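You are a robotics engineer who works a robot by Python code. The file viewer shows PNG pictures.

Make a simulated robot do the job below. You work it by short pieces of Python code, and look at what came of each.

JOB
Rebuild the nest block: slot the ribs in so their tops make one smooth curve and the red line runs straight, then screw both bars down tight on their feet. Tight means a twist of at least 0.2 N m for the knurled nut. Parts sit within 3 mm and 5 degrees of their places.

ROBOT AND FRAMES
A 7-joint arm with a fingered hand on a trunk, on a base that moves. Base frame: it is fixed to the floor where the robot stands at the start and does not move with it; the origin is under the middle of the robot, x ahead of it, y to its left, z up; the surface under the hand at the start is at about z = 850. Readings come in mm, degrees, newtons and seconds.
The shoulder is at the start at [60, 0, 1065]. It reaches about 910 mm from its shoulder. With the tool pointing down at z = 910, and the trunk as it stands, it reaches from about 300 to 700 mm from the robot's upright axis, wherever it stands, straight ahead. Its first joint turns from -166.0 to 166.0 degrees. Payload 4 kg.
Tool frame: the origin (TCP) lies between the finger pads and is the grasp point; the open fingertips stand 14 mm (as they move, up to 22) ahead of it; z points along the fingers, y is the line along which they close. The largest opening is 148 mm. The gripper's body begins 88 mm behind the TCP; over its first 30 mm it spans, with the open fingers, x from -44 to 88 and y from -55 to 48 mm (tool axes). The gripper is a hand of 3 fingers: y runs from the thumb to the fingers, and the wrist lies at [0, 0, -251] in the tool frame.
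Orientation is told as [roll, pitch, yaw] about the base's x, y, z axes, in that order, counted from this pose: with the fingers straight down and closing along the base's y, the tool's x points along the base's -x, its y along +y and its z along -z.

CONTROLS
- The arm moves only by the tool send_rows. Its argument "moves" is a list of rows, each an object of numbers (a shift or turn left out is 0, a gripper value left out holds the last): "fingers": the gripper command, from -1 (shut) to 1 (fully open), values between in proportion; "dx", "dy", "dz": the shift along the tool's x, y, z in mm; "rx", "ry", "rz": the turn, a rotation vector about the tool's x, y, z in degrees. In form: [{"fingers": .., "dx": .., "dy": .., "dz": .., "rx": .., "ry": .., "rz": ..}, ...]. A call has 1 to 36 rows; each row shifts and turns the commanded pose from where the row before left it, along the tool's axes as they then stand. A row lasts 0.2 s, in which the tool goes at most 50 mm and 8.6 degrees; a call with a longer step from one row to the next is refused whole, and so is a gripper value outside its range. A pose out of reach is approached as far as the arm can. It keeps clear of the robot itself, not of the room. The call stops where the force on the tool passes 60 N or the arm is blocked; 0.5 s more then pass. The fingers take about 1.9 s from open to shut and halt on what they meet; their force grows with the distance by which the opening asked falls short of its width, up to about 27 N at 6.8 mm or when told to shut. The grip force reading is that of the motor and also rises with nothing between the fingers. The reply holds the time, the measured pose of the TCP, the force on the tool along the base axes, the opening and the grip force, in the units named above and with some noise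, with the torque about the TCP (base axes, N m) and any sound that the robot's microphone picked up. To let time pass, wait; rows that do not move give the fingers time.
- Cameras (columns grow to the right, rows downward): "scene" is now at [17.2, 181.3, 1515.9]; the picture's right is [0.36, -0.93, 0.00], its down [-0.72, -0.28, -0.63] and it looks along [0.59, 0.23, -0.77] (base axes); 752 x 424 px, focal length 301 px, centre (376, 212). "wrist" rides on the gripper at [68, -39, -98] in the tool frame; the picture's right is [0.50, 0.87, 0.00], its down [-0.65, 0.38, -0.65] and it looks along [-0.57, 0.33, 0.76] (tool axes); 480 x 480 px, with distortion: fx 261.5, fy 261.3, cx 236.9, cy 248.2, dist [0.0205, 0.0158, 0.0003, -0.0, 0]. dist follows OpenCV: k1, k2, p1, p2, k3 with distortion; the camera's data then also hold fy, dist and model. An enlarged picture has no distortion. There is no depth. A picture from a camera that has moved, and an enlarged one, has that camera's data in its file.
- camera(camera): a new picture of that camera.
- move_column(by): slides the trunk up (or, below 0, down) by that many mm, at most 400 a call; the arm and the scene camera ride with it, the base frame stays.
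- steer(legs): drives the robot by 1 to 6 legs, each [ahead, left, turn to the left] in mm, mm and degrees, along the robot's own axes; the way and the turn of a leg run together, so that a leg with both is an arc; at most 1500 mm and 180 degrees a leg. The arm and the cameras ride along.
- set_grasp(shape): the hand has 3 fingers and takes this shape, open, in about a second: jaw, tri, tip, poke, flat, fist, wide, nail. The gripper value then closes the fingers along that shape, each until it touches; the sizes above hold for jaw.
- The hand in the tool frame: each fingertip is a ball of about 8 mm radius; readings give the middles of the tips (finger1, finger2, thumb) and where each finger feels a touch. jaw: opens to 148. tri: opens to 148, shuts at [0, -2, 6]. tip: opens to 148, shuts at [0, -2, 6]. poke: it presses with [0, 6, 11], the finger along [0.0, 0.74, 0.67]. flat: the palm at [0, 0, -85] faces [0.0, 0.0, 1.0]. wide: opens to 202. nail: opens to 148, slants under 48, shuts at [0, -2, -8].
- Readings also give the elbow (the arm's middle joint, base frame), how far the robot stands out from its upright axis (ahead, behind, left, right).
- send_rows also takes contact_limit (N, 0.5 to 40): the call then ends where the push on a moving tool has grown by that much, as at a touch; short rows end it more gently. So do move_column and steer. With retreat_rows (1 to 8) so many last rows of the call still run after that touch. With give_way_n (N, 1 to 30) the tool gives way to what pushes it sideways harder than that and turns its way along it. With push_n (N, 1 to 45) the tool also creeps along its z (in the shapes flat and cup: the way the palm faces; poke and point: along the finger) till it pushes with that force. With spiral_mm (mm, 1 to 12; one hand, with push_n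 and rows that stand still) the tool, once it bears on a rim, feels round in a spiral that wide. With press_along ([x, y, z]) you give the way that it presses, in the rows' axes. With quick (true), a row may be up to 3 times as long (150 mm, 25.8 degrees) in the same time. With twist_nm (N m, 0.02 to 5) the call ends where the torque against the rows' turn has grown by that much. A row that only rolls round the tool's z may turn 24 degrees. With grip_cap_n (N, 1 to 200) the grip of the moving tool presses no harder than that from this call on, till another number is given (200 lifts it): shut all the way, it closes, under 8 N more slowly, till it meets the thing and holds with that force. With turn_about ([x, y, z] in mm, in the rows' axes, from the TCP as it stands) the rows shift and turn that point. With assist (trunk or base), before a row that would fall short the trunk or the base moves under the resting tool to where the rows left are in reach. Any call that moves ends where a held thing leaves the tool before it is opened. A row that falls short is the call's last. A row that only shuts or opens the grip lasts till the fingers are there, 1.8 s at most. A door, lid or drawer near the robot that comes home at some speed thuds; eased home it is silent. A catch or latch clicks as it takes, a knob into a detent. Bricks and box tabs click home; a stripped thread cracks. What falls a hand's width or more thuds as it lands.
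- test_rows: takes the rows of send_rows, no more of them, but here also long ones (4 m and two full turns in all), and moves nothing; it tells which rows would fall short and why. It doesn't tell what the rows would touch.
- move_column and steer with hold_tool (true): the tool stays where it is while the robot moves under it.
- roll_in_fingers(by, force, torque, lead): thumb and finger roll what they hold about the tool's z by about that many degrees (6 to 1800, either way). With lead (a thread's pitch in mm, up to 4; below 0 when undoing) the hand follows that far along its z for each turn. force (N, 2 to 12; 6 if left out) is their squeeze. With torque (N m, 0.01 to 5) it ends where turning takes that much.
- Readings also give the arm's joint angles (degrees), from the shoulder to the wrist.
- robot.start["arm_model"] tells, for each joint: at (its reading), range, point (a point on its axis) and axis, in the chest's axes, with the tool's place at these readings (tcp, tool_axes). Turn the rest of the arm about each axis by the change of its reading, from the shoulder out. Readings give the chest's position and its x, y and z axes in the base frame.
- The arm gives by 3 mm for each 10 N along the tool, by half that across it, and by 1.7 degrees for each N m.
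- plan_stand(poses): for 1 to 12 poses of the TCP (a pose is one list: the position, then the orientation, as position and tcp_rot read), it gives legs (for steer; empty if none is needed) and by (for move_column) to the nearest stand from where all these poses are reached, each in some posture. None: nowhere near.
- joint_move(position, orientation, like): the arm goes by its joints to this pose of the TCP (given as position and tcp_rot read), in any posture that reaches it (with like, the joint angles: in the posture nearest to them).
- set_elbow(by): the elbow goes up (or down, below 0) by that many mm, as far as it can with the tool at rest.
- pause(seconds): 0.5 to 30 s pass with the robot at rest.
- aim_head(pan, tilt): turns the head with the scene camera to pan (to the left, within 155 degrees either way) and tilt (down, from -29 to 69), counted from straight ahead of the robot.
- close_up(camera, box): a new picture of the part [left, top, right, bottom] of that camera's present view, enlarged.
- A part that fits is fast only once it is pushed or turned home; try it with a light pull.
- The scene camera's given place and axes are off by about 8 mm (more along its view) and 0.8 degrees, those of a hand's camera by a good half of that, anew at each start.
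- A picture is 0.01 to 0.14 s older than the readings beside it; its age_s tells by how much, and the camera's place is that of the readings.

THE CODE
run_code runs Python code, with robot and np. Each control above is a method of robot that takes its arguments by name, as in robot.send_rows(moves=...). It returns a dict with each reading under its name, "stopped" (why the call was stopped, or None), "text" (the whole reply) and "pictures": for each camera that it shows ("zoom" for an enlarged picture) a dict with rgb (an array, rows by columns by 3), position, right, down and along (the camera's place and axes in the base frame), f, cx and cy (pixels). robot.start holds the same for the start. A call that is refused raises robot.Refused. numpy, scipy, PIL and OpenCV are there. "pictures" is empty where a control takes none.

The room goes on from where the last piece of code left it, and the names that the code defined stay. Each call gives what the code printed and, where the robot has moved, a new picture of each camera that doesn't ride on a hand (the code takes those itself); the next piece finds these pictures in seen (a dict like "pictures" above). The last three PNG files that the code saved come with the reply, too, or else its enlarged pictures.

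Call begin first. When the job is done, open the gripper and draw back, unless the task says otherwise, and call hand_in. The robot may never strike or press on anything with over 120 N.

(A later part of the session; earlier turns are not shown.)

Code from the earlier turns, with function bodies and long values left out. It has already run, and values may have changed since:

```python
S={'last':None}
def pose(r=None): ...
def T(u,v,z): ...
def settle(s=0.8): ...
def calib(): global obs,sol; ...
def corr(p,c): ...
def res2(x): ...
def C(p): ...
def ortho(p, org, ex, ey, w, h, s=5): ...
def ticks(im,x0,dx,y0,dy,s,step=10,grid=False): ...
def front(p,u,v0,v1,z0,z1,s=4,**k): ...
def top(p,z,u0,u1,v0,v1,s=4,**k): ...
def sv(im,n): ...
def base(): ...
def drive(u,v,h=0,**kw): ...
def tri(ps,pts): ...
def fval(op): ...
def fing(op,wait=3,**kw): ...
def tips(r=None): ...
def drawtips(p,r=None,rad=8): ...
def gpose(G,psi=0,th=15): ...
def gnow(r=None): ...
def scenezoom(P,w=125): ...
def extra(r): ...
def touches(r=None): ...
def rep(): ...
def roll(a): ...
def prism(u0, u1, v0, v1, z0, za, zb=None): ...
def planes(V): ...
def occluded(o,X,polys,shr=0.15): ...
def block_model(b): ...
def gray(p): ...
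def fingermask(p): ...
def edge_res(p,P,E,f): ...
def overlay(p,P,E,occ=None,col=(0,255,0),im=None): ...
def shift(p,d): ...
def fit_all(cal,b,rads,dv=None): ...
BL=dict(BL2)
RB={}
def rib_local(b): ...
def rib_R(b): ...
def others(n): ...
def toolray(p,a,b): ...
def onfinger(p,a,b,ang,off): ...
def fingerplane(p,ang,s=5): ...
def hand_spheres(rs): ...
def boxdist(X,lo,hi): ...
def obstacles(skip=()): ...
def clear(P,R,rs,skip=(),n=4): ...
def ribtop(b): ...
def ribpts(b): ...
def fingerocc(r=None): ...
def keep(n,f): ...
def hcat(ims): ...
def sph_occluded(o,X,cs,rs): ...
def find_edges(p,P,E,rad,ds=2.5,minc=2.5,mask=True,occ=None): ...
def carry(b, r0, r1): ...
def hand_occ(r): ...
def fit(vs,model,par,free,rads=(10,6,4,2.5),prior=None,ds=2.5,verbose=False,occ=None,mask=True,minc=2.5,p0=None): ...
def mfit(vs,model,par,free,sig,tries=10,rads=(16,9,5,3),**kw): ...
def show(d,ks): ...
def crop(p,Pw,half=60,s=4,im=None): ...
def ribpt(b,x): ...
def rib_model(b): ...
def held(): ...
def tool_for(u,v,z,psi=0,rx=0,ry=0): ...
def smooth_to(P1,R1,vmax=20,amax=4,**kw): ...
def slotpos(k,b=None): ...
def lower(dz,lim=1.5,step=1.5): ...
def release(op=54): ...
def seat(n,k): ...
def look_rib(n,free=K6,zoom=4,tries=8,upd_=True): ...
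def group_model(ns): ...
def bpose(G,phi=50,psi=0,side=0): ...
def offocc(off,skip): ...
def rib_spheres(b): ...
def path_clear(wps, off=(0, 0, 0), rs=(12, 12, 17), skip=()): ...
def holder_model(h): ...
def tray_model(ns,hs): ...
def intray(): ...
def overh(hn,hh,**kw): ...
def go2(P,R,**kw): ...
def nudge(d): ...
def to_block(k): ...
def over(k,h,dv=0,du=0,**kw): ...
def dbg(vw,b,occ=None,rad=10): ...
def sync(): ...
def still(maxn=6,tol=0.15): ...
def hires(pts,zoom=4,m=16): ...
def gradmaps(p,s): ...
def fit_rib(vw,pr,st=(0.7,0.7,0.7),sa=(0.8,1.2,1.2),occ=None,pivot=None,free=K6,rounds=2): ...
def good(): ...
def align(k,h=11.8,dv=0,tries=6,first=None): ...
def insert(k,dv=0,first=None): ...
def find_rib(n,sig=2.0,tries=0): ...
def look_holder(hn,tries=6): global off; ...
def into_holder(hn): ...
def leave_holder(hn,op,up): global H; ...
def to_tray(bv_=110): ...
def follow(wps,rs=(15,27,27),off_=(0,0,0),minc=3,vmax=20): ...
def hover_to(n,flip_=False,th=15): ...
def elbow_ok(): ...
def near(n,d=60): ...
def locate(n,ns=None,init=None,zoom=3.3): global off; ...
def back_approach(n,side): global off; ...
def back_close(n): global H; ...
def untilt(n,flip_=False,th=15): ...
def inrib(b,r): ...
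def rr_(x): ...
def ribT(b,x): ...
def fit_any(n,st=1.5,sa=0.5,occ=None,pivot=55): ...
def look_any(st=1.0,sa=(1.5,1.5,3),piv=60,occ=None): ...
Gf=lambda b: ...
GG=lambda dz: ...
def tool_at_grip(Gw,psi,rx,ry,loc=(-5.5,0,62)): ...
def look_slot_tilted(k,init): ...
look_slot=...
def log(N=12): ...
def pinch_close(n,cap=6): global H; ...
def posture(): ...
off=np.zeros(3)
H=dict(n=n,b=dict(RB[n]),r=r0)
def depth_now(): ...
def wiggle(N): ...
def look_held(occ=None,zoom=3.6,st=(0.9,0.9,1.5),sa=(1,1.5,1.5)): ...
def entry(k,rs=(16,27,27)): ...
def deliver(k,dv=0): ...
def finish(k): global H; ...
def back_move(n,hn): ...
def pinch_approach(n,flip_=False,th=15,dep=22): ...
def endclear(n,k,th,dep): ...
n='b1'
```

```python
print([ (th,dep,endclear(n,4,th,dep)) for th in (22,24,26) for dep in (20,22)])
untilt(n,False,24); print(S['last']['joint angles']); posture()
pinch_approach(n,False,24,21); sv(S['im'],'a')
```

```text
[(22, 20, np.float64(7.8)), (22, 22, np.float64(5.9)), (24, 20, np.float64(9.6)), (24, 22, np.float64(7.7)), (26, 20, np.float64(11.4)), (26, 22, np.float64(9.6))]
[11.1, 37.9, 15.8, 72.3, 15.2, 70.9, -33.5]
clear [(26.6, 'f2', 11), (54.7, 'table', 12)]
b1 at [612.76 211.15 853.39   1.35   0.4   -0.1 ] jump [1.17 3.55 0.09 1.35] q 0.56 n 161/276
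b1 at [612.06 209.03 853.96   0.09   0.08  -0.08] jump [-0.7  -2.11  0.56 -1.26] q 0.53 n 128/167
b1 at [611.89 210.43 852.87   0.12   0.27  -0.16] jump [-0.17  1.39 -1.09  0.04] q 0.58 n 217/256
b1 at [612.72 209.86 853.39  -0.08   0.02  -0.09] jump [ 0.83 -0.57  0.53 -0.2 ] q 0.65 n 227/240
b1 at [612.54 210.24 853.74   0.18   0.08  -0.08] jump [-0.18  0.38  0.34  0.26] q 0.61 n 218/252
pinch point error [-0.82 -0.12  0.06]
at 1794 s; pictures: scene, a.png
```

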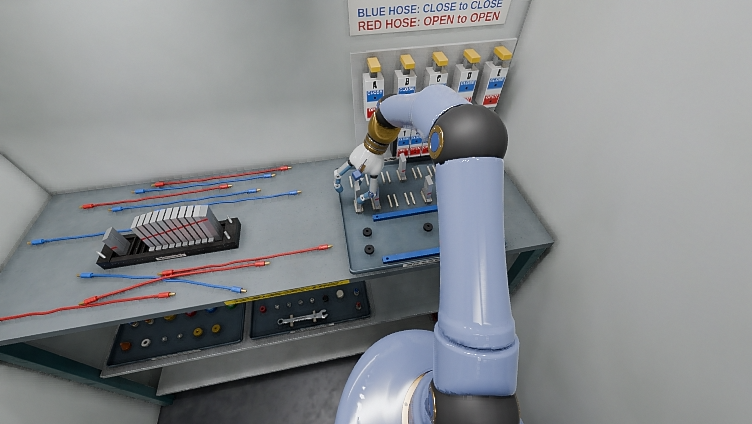

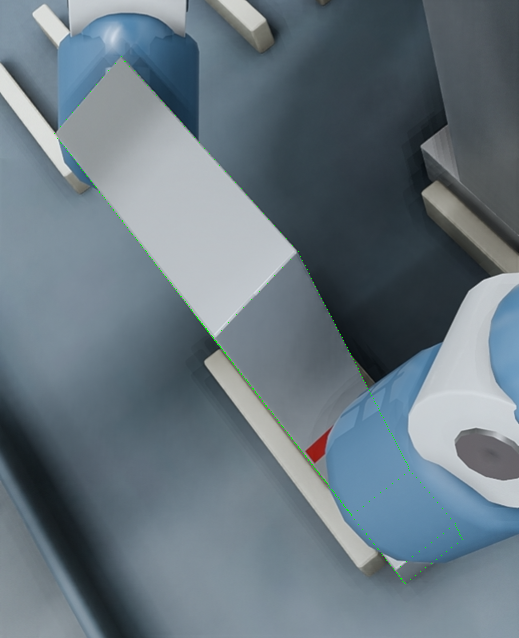

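```python
pinch_close(n); deliver(4)
```

```text
35.8 gf 5.7 F [-0.1 -0.1  0. ] tips [[612.6, 237.8, 935.1], [636.9, 212.9, 921.1], [588.2, 211.3, 921.3]] touch [None, [631.8, 213.4, 921.7], [595.1, 212.2, 921.0]]
held [611.69 214.02 866.83   0.52   1.    -0.26] jump [-1.1   3.32  0.21  0.33  0.99 -0.29] pinch [  0.61  -1.67 -21.11] q 0.57 n 166/216
contacts [None, array([ 18.6,  -1. , -20.1]), array([-16.8,  -0.7, -20.9])]
entry 26 18 7.4
path [(10.8, 'table', -1), (26.0, 'table', -1)]
held [486.54 209.97 884.54  -1.22  -1.58   1.29] jump [-1.14 -2.9  -0.17 -1.41 -1.53  1.29] pinch [  0.23  -0.58 -20.91] q 0.43 n 109/133
base (array([ -4.74, 703.14]), -0.7000000000000011)
held [484.2  781.04 885.16  -0.09  -1.16  -0.3 ] jump [ 1.94  1.06  0.38  1.44  0.35 -1.64] pinch [  0.24  -1.22 -21.34] q 0.64 n 119/140
path [(15.4, 'b6', 11), (8.0, 'b6', 11)]
held [569.36 792.83 884.43   0.61  -0.19   0.99] jump [-1.31 -0.33  0.16 -0.22 -0.08  1.  ] pinch [  0.37  -0.99 -21.48] q 0.71 n 126/142
blk [571.17 712.68  -0.41   0.7 ] n 230/270 | rib-slot [-1.13 24.16 17.92] ang [-0.09 -0.19  0.99] q 0.70 n 123/141 F [-0.2 -0.1 -0.7]
blk [571.15 712.02   0.47   0.72] n 235/281 | rib-slot [-0.27  0.25 13.25] ang [-0.16 -0.34 -0.08] q 0.71 n 125/147 F [ 0.4 -0.1 -1.2]
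lowered 9.5 stop None F [ 0.27 -0.07 -1.17]
blk [571.59 713.4   -0.91   0.75] n 210/271 | rib-slot [ 0.12 -0.35  4.4 ] ang [-0.21 -0.2  -0.07] q 0.67 n 122/144 F [ 0.  -0.1 -0.9]
lowered 3.2 stop stopped in row 6: the force on the tool changed by as much as was asked; the commanded pose now lies on the row's line, as far along as the tool got F [ 0.63 -0.04 -0.76]
blk [570.65 712.2   -0.34   0.89] n 232/275 | rib-slot [-0.45 -0.37  0.97] ang [-0.18 -0.09  0.05] q 0.68 n 113/130 F [ 0.   0.5 -0.7]
b1 at [569.46 768.95 866.65   1.16   0.05  -0.05] jump [-0.31  0.76  0.05  0.27] q 0.72 n 174/200
at 1834 s; pictures: scene, a.png
```

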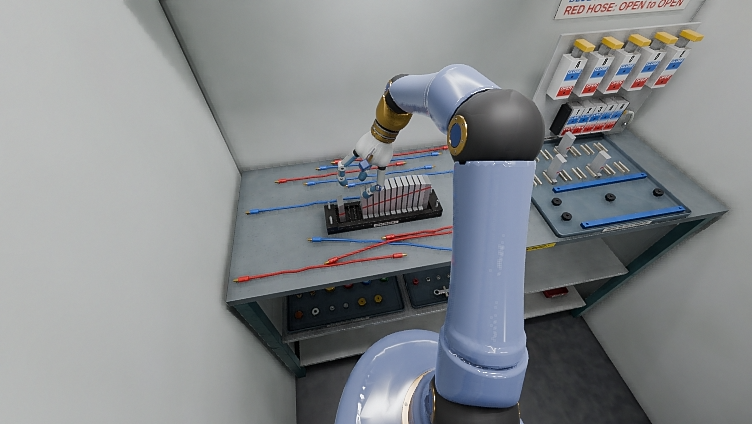

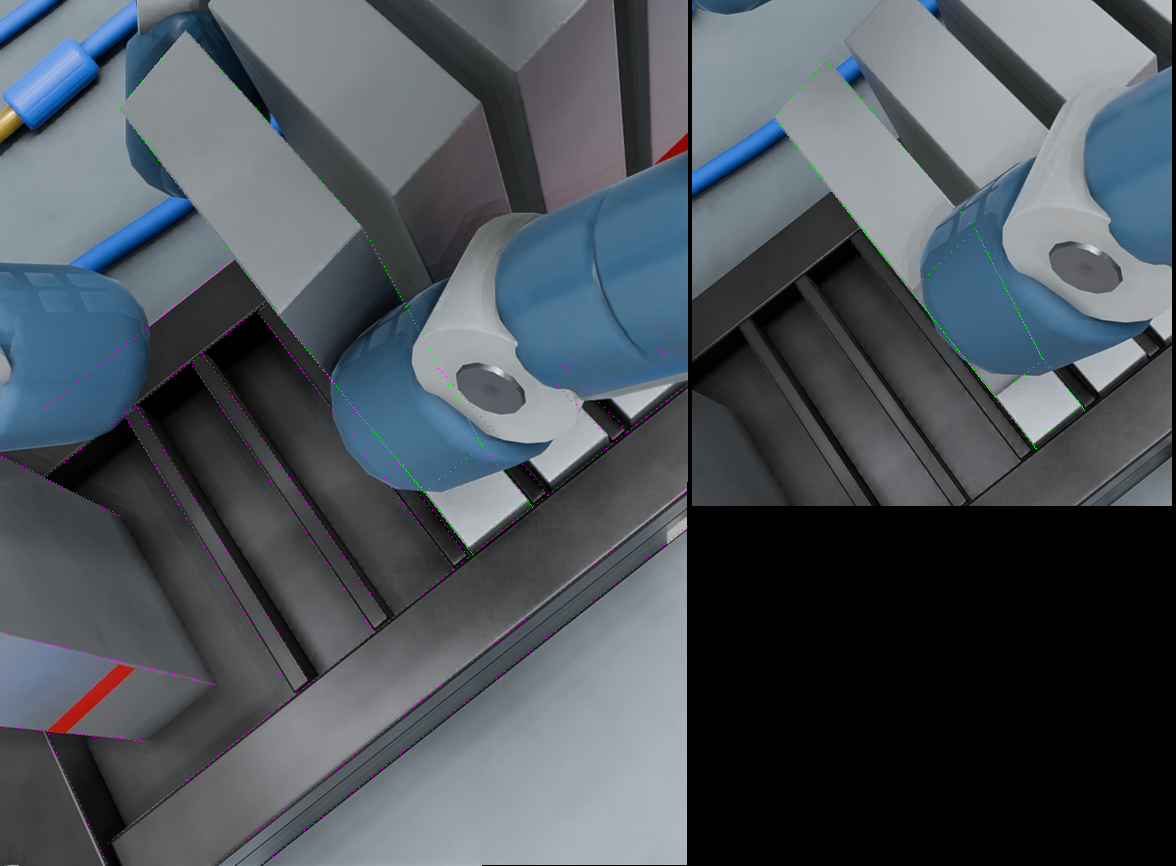

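```python
to_tray(110); n='f2'; print([ (th,dep,endclear(n,3,th,dep)) for th in (24,26,28) for dep in (16,17,18)])
fing(54,1,grip_cap_n=200); hover_to(n,False,26); pinch_approach(n,False,26,17); sv(S['im'],'a')
```

```text
base (array([  5.09, 114.39]), -0.20000000000000107) [548.0, 294.0, 325.0, 303.0]
[(24, 16, np.float64(2.0)), (24, 17, np.float64(1.1)), (24, 18, np.float64(0.2)), (26, 16, np.float64(3.3)), (26, 17, np.float64(2.4)), (26, 18, np.float64(1.5)), (28, 16, np.float64(4.6)), (28, 17, np.float64(3.7)), (28, 18, np.float64(2.8))]
clear [(53.6, 'table', 12), (62.9, 'b4', 10)]
f2 at [612.26 156.76 853.3    0.34   0.05   0.02] jump [ 0.61  1.02 -0.2   0.34] q 0.60 n 105/116
f2 at [611.67 157.34 853.68   0.11  -0.01  -0.02] jump [-0.59  0.57  0.38 -0.23] q 0.60 n 118/136
f2 at [610.9  157.25 852.66   0.19  -0.06   0.07] jump [-0.78 -0.09 -1.01  0.08] q 0.59 n 118/127
pinch point error [-0.23 -0.02 -0.43]
at 1855 s; pictures: scene, a.png
```

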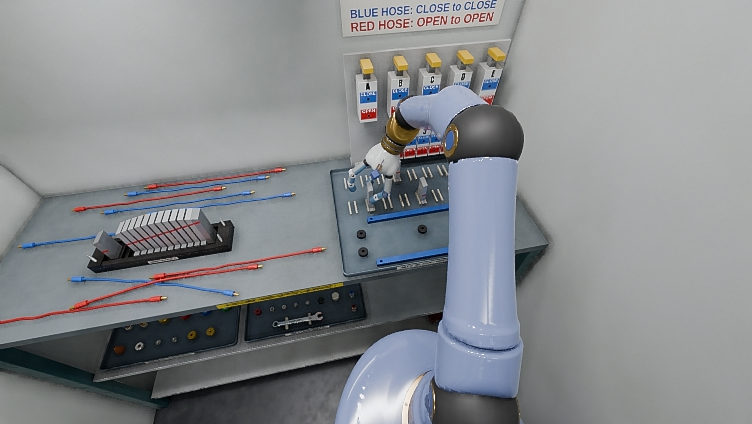

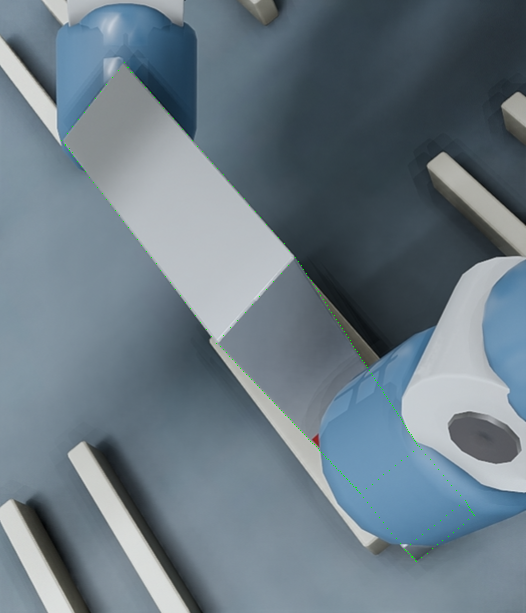

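```python
pinch_close(n); print(entry(3)); sv(S['im'],'a')
```

```text
39.9 gf 5.6 F [-0.3  0.  -0. ] tips [[612.6, 185.8, 935.0], [636.0, 158.2, 919.9], [589.5, 157.0, 919.0]] touch [None, [630.8, 157.8, 919.8], [594.2, 156.9, 919.8]]
held [610.27 157.88 866.85   0.22  -1.22  -0.1 ] jump [-1.82 -0.02  0.   -0.   -1.29 -0.11] pinch [  1.71  -0.91 -17.43] q 0.64 n 118/119
contacts [None, array([ 18.9,  -0.6, -16.1]), array([-16. ,  -0.2, -17.2])]
((26, 18), 6.9)
at 1863 s; pictures: scene, a.png
```

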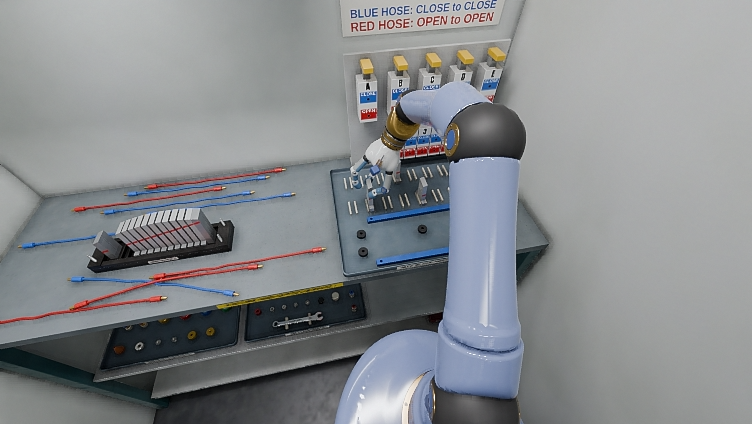

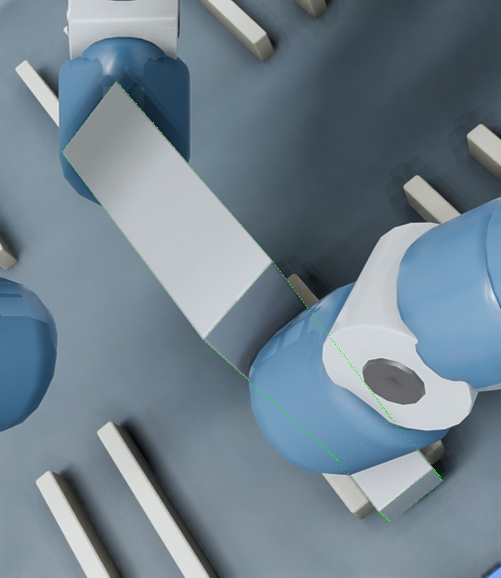

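```python
def entry_table(k,rs=(16,27,27),hs=(18,24,30,38,46,54,62,70,76,82),sides=(0,4,8,11,14,17,20,23,26)):
    s_=slotpos(k); b0=held()
    for hh in hs:
        row=[]
        for sd in sides:
            w=[];w2=[]
            for u_ in np.linspace(490,s_[0],12):
                P,R=tool_for(u_,s_[1]+sd,s_[2]+hh,0.75); w.append(clear(P,R,rs,skip=[H['n']],n=1)[0][0])
                X=rib_spheres({**b0,'u':u_,'v':s_[1]+sd,'z':s_[2]+hh,'psi':0,'rx':0,'ry':0})
                w2.append(min(boxdist(X,lo,hi).min()-6 for k_,(lo,hi) in obstacles([H['n'],'table']).items()))
            row.append('%5.1f/%4.1f'%(min(w),min(w2)))
        print(hh,' '.join(row))
def bring(k,sd,hh):
    b=held(); b0=base()[0][1]; s_=slotpos(k); bv_=float(np.clip(s_[1]+sd,560,700)); rel=s_[1]+sd-bv_
    follow([(b['u'],b['v'],882,0),(488,b['v'],885,0)],vmax=10); look_held()
    if abs(b0+rel-b['v'])>60: follow([(488,b0+rel,885,0)],vmax=12)
    r=drive(0,float(np.clip(base()[0][1]+s_[1]+sd-held()['v'],560,705))); still(); print('base',base())
    if r['stopped']: raise RuntimeError('drive')
    look_held(); posture(); follow([(490,s_[1]+sd,s_[2]+hh,BL['psi'])],vmax=8); look_held()
entry_table(3)
bring(3,22,22)
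```

```text
18  -9.1/ 4.0  -6.9/ 8.0  -4.1/12.0  -1.8/15.0   0.3/17.9   2.7/14.9   4.8/11.9   7.2/ 8.9   7.8/ 5.9
24  -4.8/ 4.0  -2.2/ 8.0   0.2/12.0   2.0/15.0   4.2/17.9   6.6/14.9   8.8/11.9  11.1/ 8.9  12.4/ 5.9
30  -0.4/ 4.0   2.2/ 8.0   5.0/12.0   6.9/15.0   8.6/17.9  10.5/14.9  12.7/11.9  15.0/ 8.9  17.2/ 5.9
38   5.5/ 4.0   8.2/ 8.0  10.8/12.0  12.9/15.0  14.9/17.9  16.9/14.9  18.6/11.9  20.5/ 8.9  22.5/ 5.9
46  12.5/ 4.0  14.4/ 8.0  16.8/12.0  18.8/15.0  20.8/17.9  22.8/14.9  24.9/11.9  26.9/ 8.9  28.6/ 5.9
54  19.9/ 4.0  21.4/ 8.0  23.3/12.0  24.9/15.0  26.7/17.9  28.7/14.9  30.7/11.9  32.8/ 8.9  34.8/ 5.9
62  27.6/ 4.0  28.8/ 8.0  30.3/12.0  31.7/15.0  33.2/17.9  34.9/14.9  36.7/11.9  38.7/ 8.9  40.7/ 5.9
70  35.4/ 4.0  36.4/ 8.0  37.7/12.0  38.9/15.0  40.2/18.0  41.6/15.3  43.2/12.3  44.9/ 9.4  46.7/ 6.6
76  41.3/ 4.0  42.2/ 8.0  43.3/12.0  44.4/15.0  45.6/18.0  46.9/17.2  48.3/14.5  49.9/12.0  51.5/ 9.6
82  47.2/ 4.0  48.0/ 8.0  49.1/12.0  50.0/15.0  51.1/18.0  52.3/20.4  53.6/18.0  55.0/15.9  56.5/14.0
path [(10.8, 'table', -1), (26.0, 'table', -1)]
held [491.81 158.17 884.34   0.15   0.    -1.44] jump [ 3.21 -0.2  -1.66  0.06 -0.19 -1.49] pinch [  0.28  -0.93 -15.77] q 0.53 n 99/110
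path [(28.3, 'table', -1)]
base (array([  4.6 , 699.74]), -0.5)
held [484.46 800.58 886.64  -0.66   0.05   0.89] jump [-3.12 -0.17  1.58 -0.14 -0.09  1.43] pinch [  1.72  -0.86 -17.32] q 0.60 n 109/121
path [(17.2, 'b1', 11)]
held [490.73 807.59 888.63   0.84  -0.07  -0.09] jump [-0.06  0.08  0.04  0.01  0.06  0.02] pinch [  1.75  -0.86 -17.36] q 0.60 n 105/115
at 1880 s; pictures: scene, 4109_zoom.png, 4110_zoom.png, 4111_zoom.png
```

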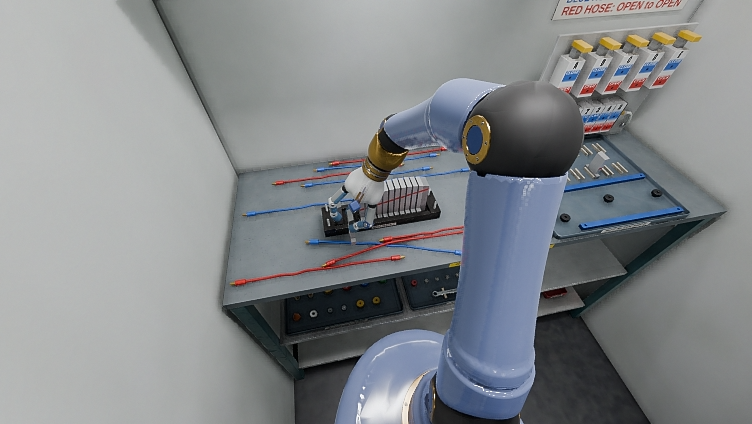

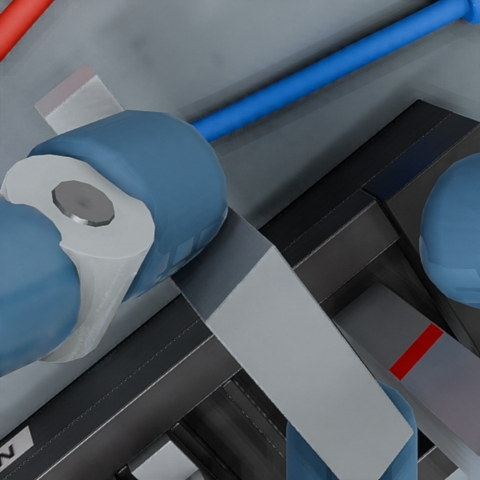

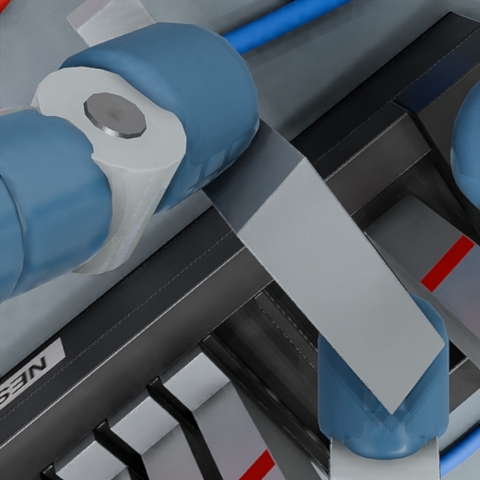

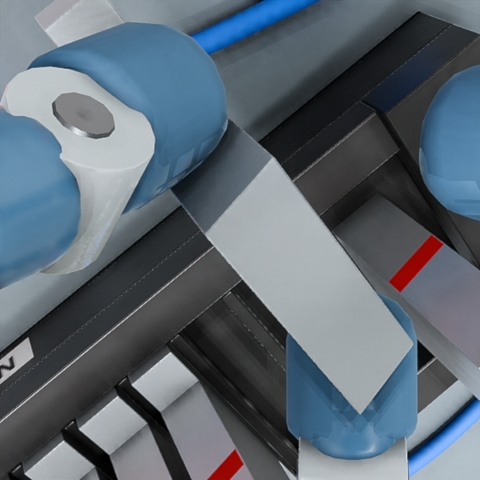

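```python
k=3; s_=slotpos(k)
follow([(490,s_[1]+17,s_[2]+31,BL['psi']),(s_[0],s_[1]+17,s_[2]+31,BL['psi'])],minc=4,vmax=8)
look_held(); look_slot(k); good(); over(k,24,2,vmax=5); look_slot(k); good(); over(k,13,0.8,vmax=4)
e,a=insert(k,0); rep(); S['im2']=S['im']; sv(S['im'],'a')
```

```text
path [(17.3, 'b1', 11), (11.4, 'b1', 11)]
held [570.95 800.47 900.3    1.15  -0.08  -0.05] jump [ 0.15  0.22  0.07  0.29  0.09 -0.12] pinch [  1.74  -0.98 -17.43] q 0.71 n 103/120
blk [570.86 712.23   1.45   0.72] n 239/276 | rib-slot [ 1.   16.23 31.89] ang [ 0.44 -0.08 -0.06] q 0.70 n 105/121 F [ 0.3 -0.  -0.5]
blk [569.97 713.04   0.05   0.71] n 224/269 | rib-slot [-0.51  2.09 23.55] ang [0.19 0.12 0.14] q 0.74 n 103/119 F [ 0.2  0.  -1.3]
blk [570.93 713.27   0.66   0.73] n 201/258 | rib-slot [-1.75  0.74 13.18] ang [-0.24 -0.22  1.61] q 0.75 n 121/130 F [-0.2 -0.1 -0.7]
blk [569.79 713.26  -0.38   0.73] n 208/257 | rib-slot [ 2.11  0.73 11.73] ang [ 1.2   0.45 -1.8 ] q 0.71 n 114/123 F [ 0.5  0.1 -1.3]
blk [569.48 713.02  -0.02   0.71] n 210/260 | rib-slot [ 0.13 -0.15 12.06] ang [ 0.07  0.02 -0.32] q 0.76 n 111/120 F [-0.4 -0.1 -1.4]
lowered 7.1 stop None F [ 0.47  0.12 -1.38]
blk [571.63 713.2    1.18   0.88] n 205/247 | rib-slot [-0.25 -0.14  4.13] ang [-0.82  0.53 -0.51] q 0.71 n 111/118 F [ 0.5  0.1 -0.9]
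lowered 4.7 stop stopped in row 6: the force on the tool changed by as much as was asked; the commanded pose now lies on the row's line, as far along as the tool got F [ 0.1  -0.33 -1.08]
blk [571.97 712.95   1.25   0.76] n 181/242 | rib-slot [0.88 0.08 0.08] ang [-0.66  0.12 -0.54] q 0.68 n 107/118 F [ 0.1 -0.1 -1.3]
39.2 gf 6.0 F [ 0.1 -0.1 -1.3] tips [[572.8, 811.9, 953.0], [595.8, 783.9, 936.3], [548.8, 784.9, 935.7]] touch [None, [589.8, 784.6, 936.2], [554.3, 784.3, 935.5]]
at 1901 s; pictures: scene, a.png
```

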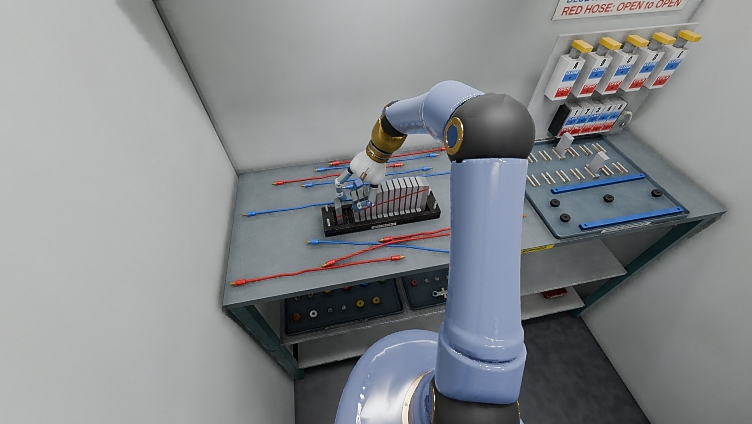

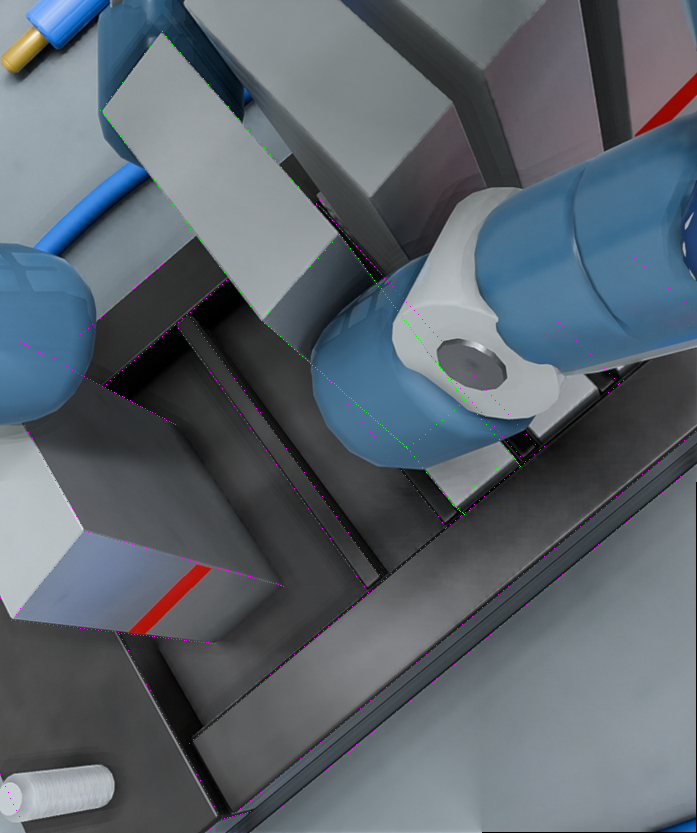

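```python
finish(3); im3=S['im']
to_tray(82); n='b4'
for sd in (0,2,4,-2):
  for gu in (-3.5,-4,-5,-6):
    G=ribtop(RB[n])+np.array([gu,-0.3,-17.5]); print(sd,gu,clear(*bpose(G,50,0,sd),[23]*3,skip=[n],n=3))
sv(im3,'a')
```

```text
f2 at [570.08 785.99 868.29   0.4    0.08   0.03] jump [-0.94  1.05  0.11 -0.36] q 0.68 n 74/76
base (array([-7.73, 82.31]), -1.1000000000000014) [544.0, 294.0, 326.0, 315.0]
0 -3.5 [(4.7, 'valves', 2), (9.0, 'f5', 10), (33.2, 'table', 12)]
0 -4 [(5.2, 'valves', 2), (8.8, 'f5', 10), (33.2, 'table', 12)]
0 -5 [(6.2, 'valves', 2), (8.5, 'f5', 10), (33.2, 'table', 12)]
0 -6 [(7.2, 'valves', 2), (8.3, 'f5', 10), (33.2, 'table', 12)]
2 -3.5 [(4.3, 'valves', 2), (7.2, 'f5', 10), (32.8, 'table', 12)]
2 -4 [(4.8, 'valves', 2), (6.9, 'f5', 10), (32.8, 'table', 12)]
2 -5 [(5.8, 'valves', 2), (6.6, 'f5', 10), (32.8, 'table', 12)]
2 -6 [(6.3, 'f5', 10), (6.8, 'valves', 2), (32.8, 'table', 12)]
4 -3.5 [(3.8, 'valves', 2), (4.8, 'f5', 10), (32.4, 'table', 12)]
4 -4 [(4.3, 'valves', 2), (4.7, 'f5', 10), (32.4, 'table', 12)]
4 -5 [(4.5, 'f5', 10), (5.3, 'valves', 2), (32.4, 'table', 12)]
4 -6 [(4.4, 'f5', 10), (6.3, 'valves', 2), (32.4, 'table', 12)]
-2 -3.5 [(5.2, 'valves', 2), (11.0, 'f5', 10), (33.6, 'table', 12)]
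-2 -4 [(5.7, 'valves', 2), (10.9, 'f5', 10), (33.6, 'table', 12)]
-2 -5 [(6.7, 'valves', 2), (10.5, 'f5', 10), (33.6, 'table', 12)]
-2 -6 [(7.7, 'valves', 2), (9.9, 'f5', 10), (33.6, 'table', 12)]
at 1916 s; pictures: scene, a.png
```

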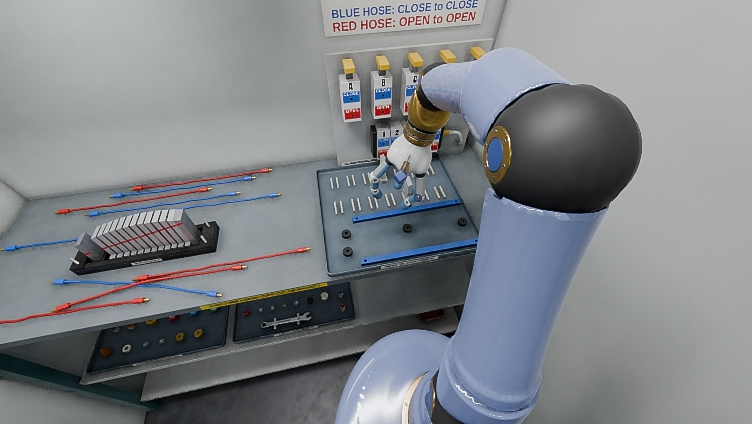

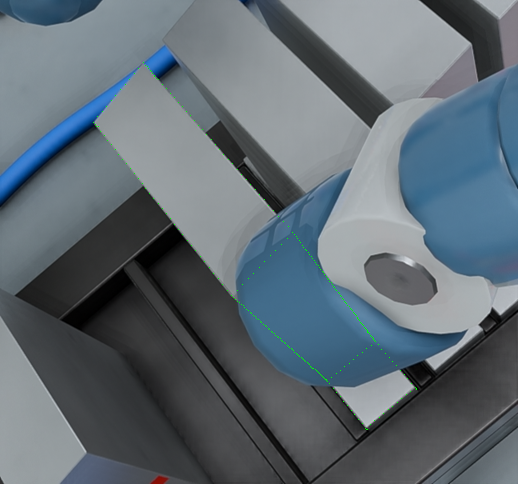

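```python
GOFF=np.array([-4.3,-0.3,-17.5]); back_approach(n,0); sv(S['im'],'a'); print(S['last']['joint angles'])
```

```text
clear [(5.5, 'valves', 2), (8.7, 'f5', 10), (33.2, 'table', 12)]
off [2.45 0.26 0.1 ] n 280/474 | rib vs group [ 0.76 -0.61 -1.59  0.2 ] q 0.54 n 154/189 elbow [ 256.   41. 1338.]
off [2.2  0.96 1.51] n 258/437 | rib vs group [ 0.57 -0.44 -1.32  0.32] q 0.56 n 165/219 elbow [ 266.   36. 1329.]
off [2.96 0.82 0.81] n 264/464 | rib vs group [ 0.33 -0.32 -0.63  0.33] q 0.58 n 212/237 elbow [ 275.   35. 1321.]
off [2.79 0.42 0.09] n 257/490 | rib vs group [ 0.23 -0.59 -0.62 -0.12] q 0.59 n 236/269 elbow [ 288.   26. 1314.]
off [1.72 0.99 1.01] n 258/463 | rib vs group [ 0.19 -0.44 -0.47  0.03] q 0.59 n 220/258 elbow [ 290.   27. 1307.]
grip point error [-0.84  0.05 -0.26]
[14.1, 38.7, 14.3, 104.1, 13.4, -12.1, 67.7]
at 1939 s; pictures: scene, a.png
```

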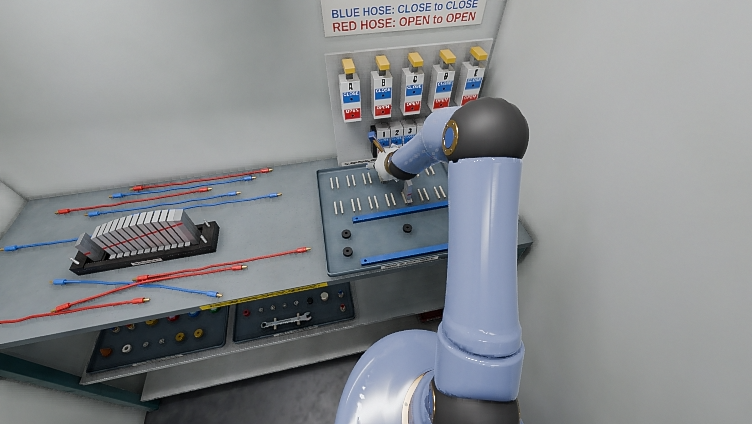

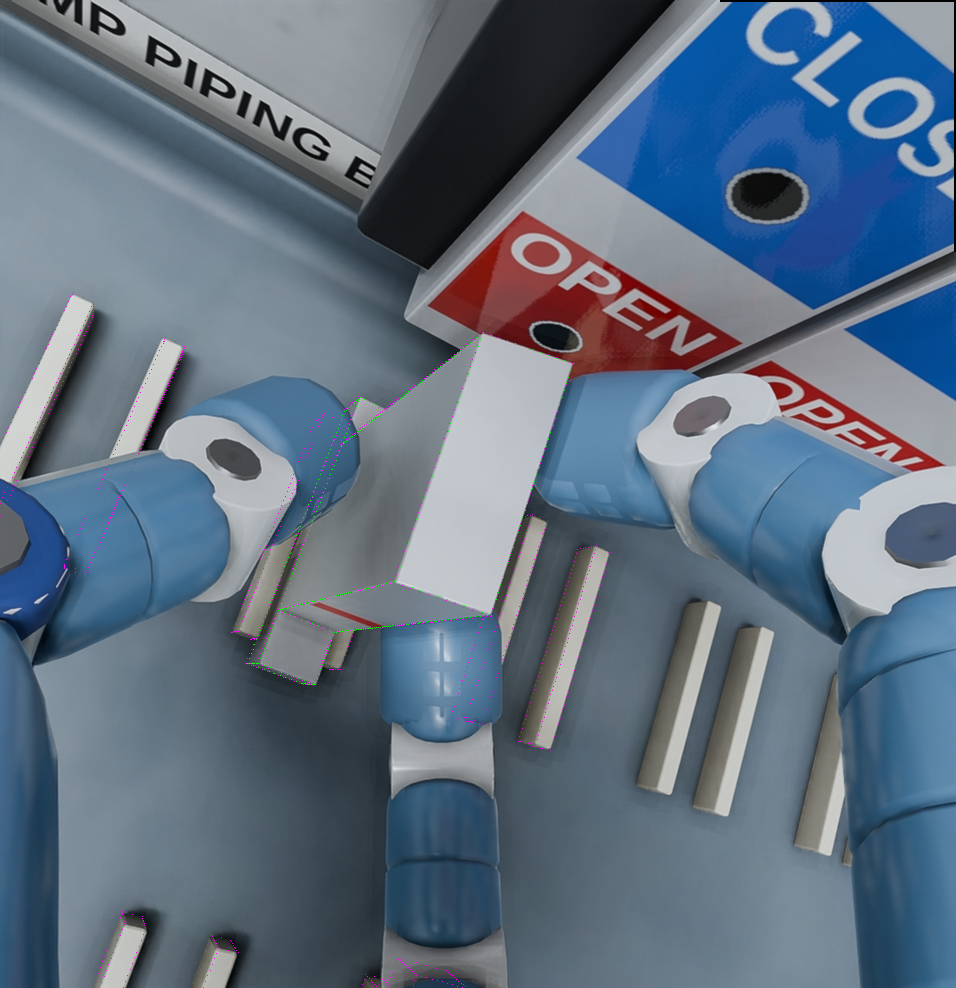

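```python
back_close(n); back_move(n,'f3'); sv(S['im2'],'a'); print(S['last']['joint angles'])
```

```text
14.7 gf 10.0 F [-0.3  0.1  0.3] tips [[718.2, 41.5, 922.8], [708.8, 42.2, 911.7], [715.7, 65.0, 913.6]] touch [[717.5, 45.7, 920.9], [710.2, 45.8, 911.4], [715.6, 58.9, 914.3]]
held [719.42  48.7  867.36  -3.91  -2.71   0.23] jump [-1.13 -2.02  0.51 -3.97 -2.69  0.15] pinch [-12.16   1.38 -27.56] q 0.52 n 206/226
path 4 [(3.4, 'f5', 10), (3.4, 'f5', 10), (29.2, 'valves', -1), (12.0, 'table', -1)]
Traceback (most recent call last):
  File "code122", line 1, in <module>
    back_close(n); back_move(n,'f3'); sv(S['im2'],'a'); print(S['last']['joint angles'])
                   ~~~~~~~~~^^^^^^^^
  File "code101", line 8, in back_move
    if min(x[0] for x in c)<4: raise RuntimeError('path')
                               ^^^^^^^^^^^^^^^^^^^^^^^^^^
RuntimeError: path
at 1945 s; pictures: scene, 4281_zoom.png, 4282_zoom.png, 4283_zoom.png
```

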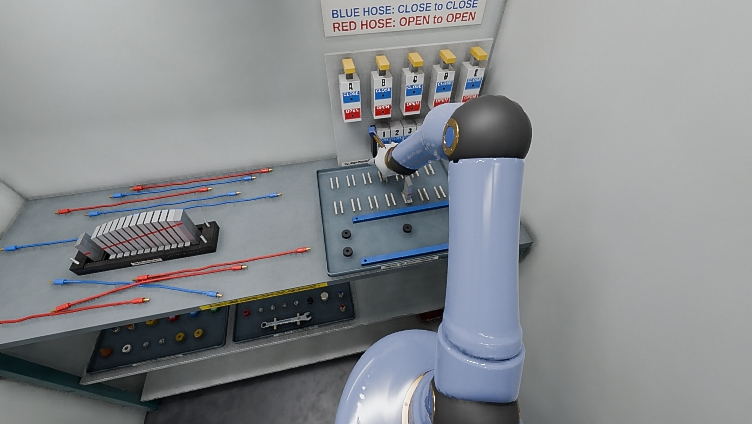

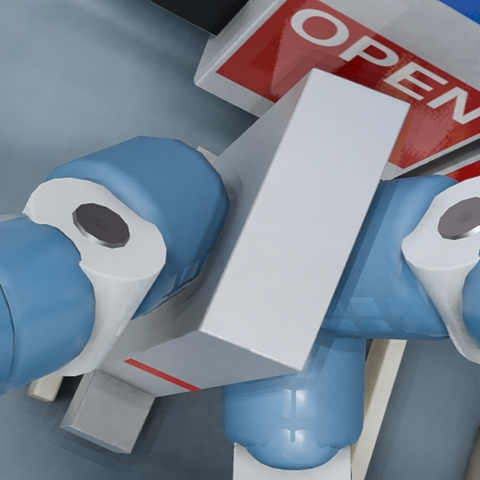

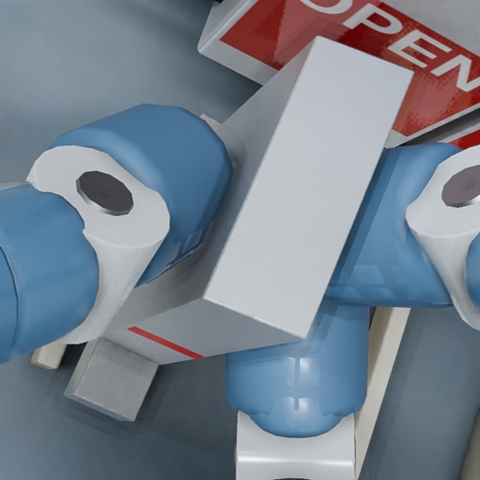

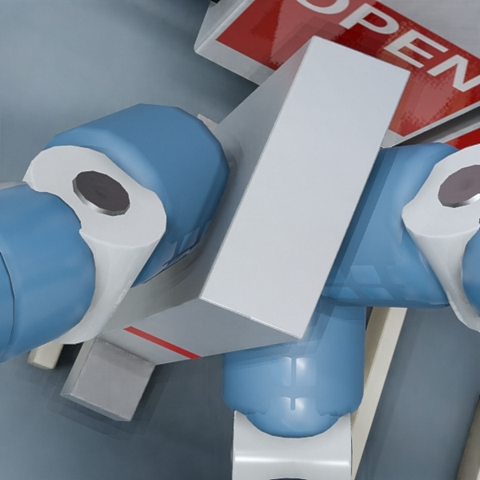

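```python
P,R=pose(); smooth_to(P+T(-8,6,14),R,vmax=6); P,R=pose(); smooth_to(P+T(-8,50,2),R,vmax=10); still(); look_held(occ=offocc(off,n),st=(1,1,1),sa=(1.2,1.5,3.0))
back_move(n,'f3'); sv(S['im2'],'a'); print(S['last']['joint angles'])
```

```text
held [704.06 105.35 884.3   -3.7   -3.2    0.53] jump [-0.11 -0.31  0.02  0.15 -0.38  0.23] pinch [-12.24   1.37 -27.6 ] q 0.55 n 203/230
path 5 [(21.0, 'table', -1), (21.0, 'table', -1), (28.0, 'table', -1), (28.0, 'table', -1), (12.0, 'table', -1)]
open clear [(30.9, 'table', 12), (63.4, 'f5', 11), (116.7, 'valves', 2), (143.3, 'clamps', 0)]
held [613.84 101.63 869.29  -0.26  -0.16   0.14] jump [ 0.04 -0.08 -0.32 -0.15 -0.08  0.08] pinch [-12.36   1.35 -27.3 ] q 0.57 n 201/216
off [ 2.5  -0.76  0.02] n 375/609 | rib-holder [-0.38 -1.37 15.97] ang [-0.26 -0.16  0.14] jump [ 0.01  0.01 -0.   -0.    0.01 -0.  ] q 0.57 n 197/212 F [ 0.5  0.1 -1. ]
off [ 2.66  0.11 -0.12] n 412/621 | rib-holder [-0.48 -0.12 11.77] ang [-0.29 -0.05  0.25] jump [-0.01  0.03 -0.04 -0.01  0.03  0.02] q 0.56 n 196/212 F [ 0.2  0.3 -1. ]
lowered 7.4 stop None F [ 0.05 -0.28 -0.68]
off [1.93 1.14 0.37] n 408/640 | rib-holder [-0.34  0.06  3.4 ] ang [-0.22 -0.11  0.15] jump [ 0.01 -0.02  0.04  0.01 -0.03 -0.02] q 0.56 n 194/212 F [-0.4 -0.3 -1. ]
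lowered 3.9 stop stopped in row 5: the force on the tool changed by as much as was asked; the commanded pose now lies on the row's line, as far along as the tool got F [ 0.08 -0.13 -0.43]
off [ 3.32  0.82 -0.57] n 384/623 | rib-holder [-0.32 -0.46  0.2 ] ang [-0.11 -0.07  0.12] jump [ 0.17 -0.09  0.15  0.18 -0.06 -0.1 ] q 0.56 n 196/212 F [ 0.5 -0.1 -0. ]
[31.1, 12.5, 34.2, 129.8, 3.6, -10.3, 82.1]
at 1975 s; pictures: scene, a.png
```

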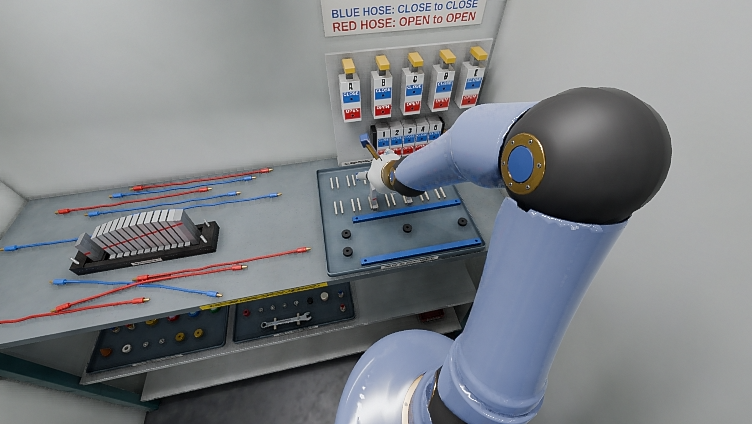

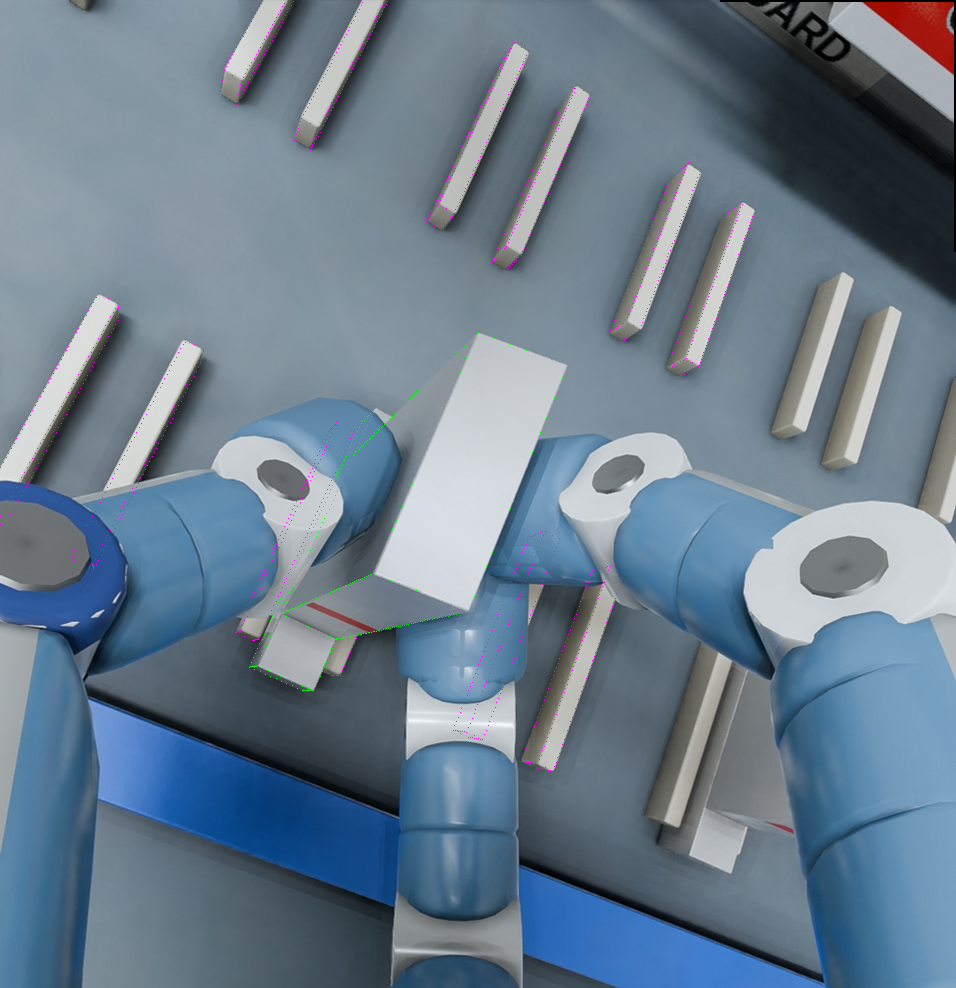

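```python
untilt(n,False,30); print(S['last']['joint angles']); posture()
pinch_approach(n,False,30,16); sv(S['im'],'a')
```

```text
[31.5, 46.7, 42.6, 68.7, 0.5, 73.5, -30.2]
clear [(49.1, 'table', 12), (60.6, 'f5', 10)]
b4 at [611.02 106.22 853.09   0.74  -0.01   0.07] jump [-0.42  2.36 -0.21  0.74] q 0.62 n 130/151
b4 at [610.43 106.36 853.41   0.64  -0.05   0.04] jump [-0.59  0.14  0.32 -0.1 ] q 0.65 n 178/193
b4 at [611.84 105.81 853.73   0.7   -0.27  -0.03] jump [ 1.41 -0.55  0.32  0.06] q 0.67 n 185/196
b4 at [611.21 104.52 854.41   0.91  -0.1    0.06] jump [-0.64 -1.29  0.69  0.2 ] q 0.62 n 151/188
pinch point error [-0.73 -0.   -0.35]
at 1998 s; pictures: scene, a.png
```

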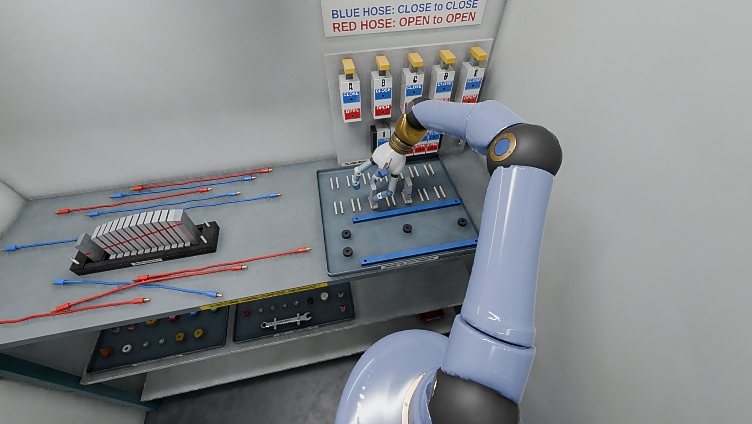

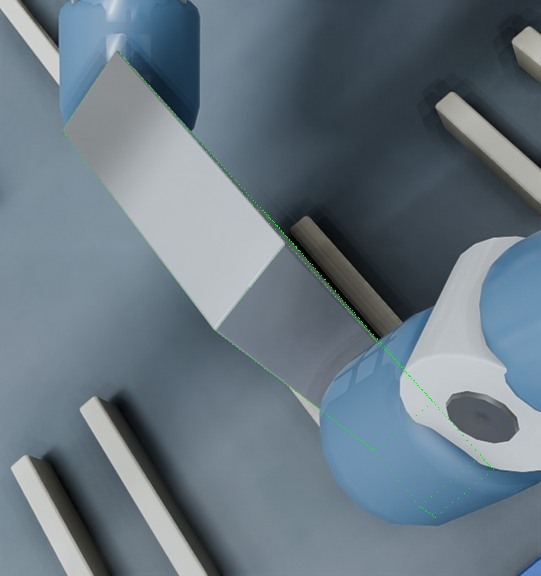

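```python
print(elbow_ok()); pinch_close(n); entry_table(2,sides=(0,3,6,8,10,12)); sv(S['im'],'a')
```

```text
[ 303.25  -54.06 1249.5 ]
34.5 gf 5.8 F [ 0.1 -0.1  0.1] tips [[610.2, 129.6, 933.4], [634.4, 108.3, 917.0], [587.0, 106.7, 916.8]] touch [None, [628.9, 106.6, 917.5], [593.2, 105.7, 917.6]]
held [610.7  106.57 867.19   1.35  -1.     0.35] jump [-1.2   0.62 -0.1   0.44 -1.    0.41] pinch [ -0.01  -1.12 -16.26] q 0.52 n 150/174
contacts [None, array([ 19. ,  -0.8, -15.3]), array([-17.3,  -0. , -15.2])]
18  -9.0/ 4.0  -7.4/ 7.0  -6.0/ 9.9  -4.8/ 7.9  -3.2/ 5.9  -1.8/ 3.9
24  -4.7/ 4.0  -2.8/ 7.0  -0.9/ 9.9   0.2/ 7.9   1.2/ 5.9   2.4/ 3.9
30   0.1/ 4.0   1.9/ 7.0   3.8/ 9.9   5.0/ 7.9   6.3/ 5.9   7.4/ 3.9
38   6.4/ 4.0   8.2/ 7.0  10.0/ 9.9  11.3/ 7.9  12.5/ 5.9  13.8/ 3.9
46  13.5/ 4.0  14.8/ 7.0  16.4/ 9.9  17.5/ 7.9  18.8/ 5.9  20.0/ 3.9
54  21.1/ 4.0  22.1/ 7.0  23.3/ 9.9  24.2/ 7.9  25.2/ 5.9  26.3/ 3.9
62  28.8/ 4.0  29.6/ 7.0  30.6/ 9.9  31.4/ 7.9  32.2/ 5.9  33.2/ 3.9
70  36.7/ 4.0  37.3/ 7.0  38.2/10.0  38.8/ 8.5  39.5/ 6.6  40.3/ 4.7
76  42.6/ 4.0  43.2/ 7.0  43.9/10.0  44.5/11.2  45.1/ 9.6  45.8/ 8.1
82  48.5/ 4.0  49.0/ 7.0  49.7/10.0  50.2/12.0  50.8/14.0  51.4/12.9
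at 2004 s; pictures: scene, a.png
```

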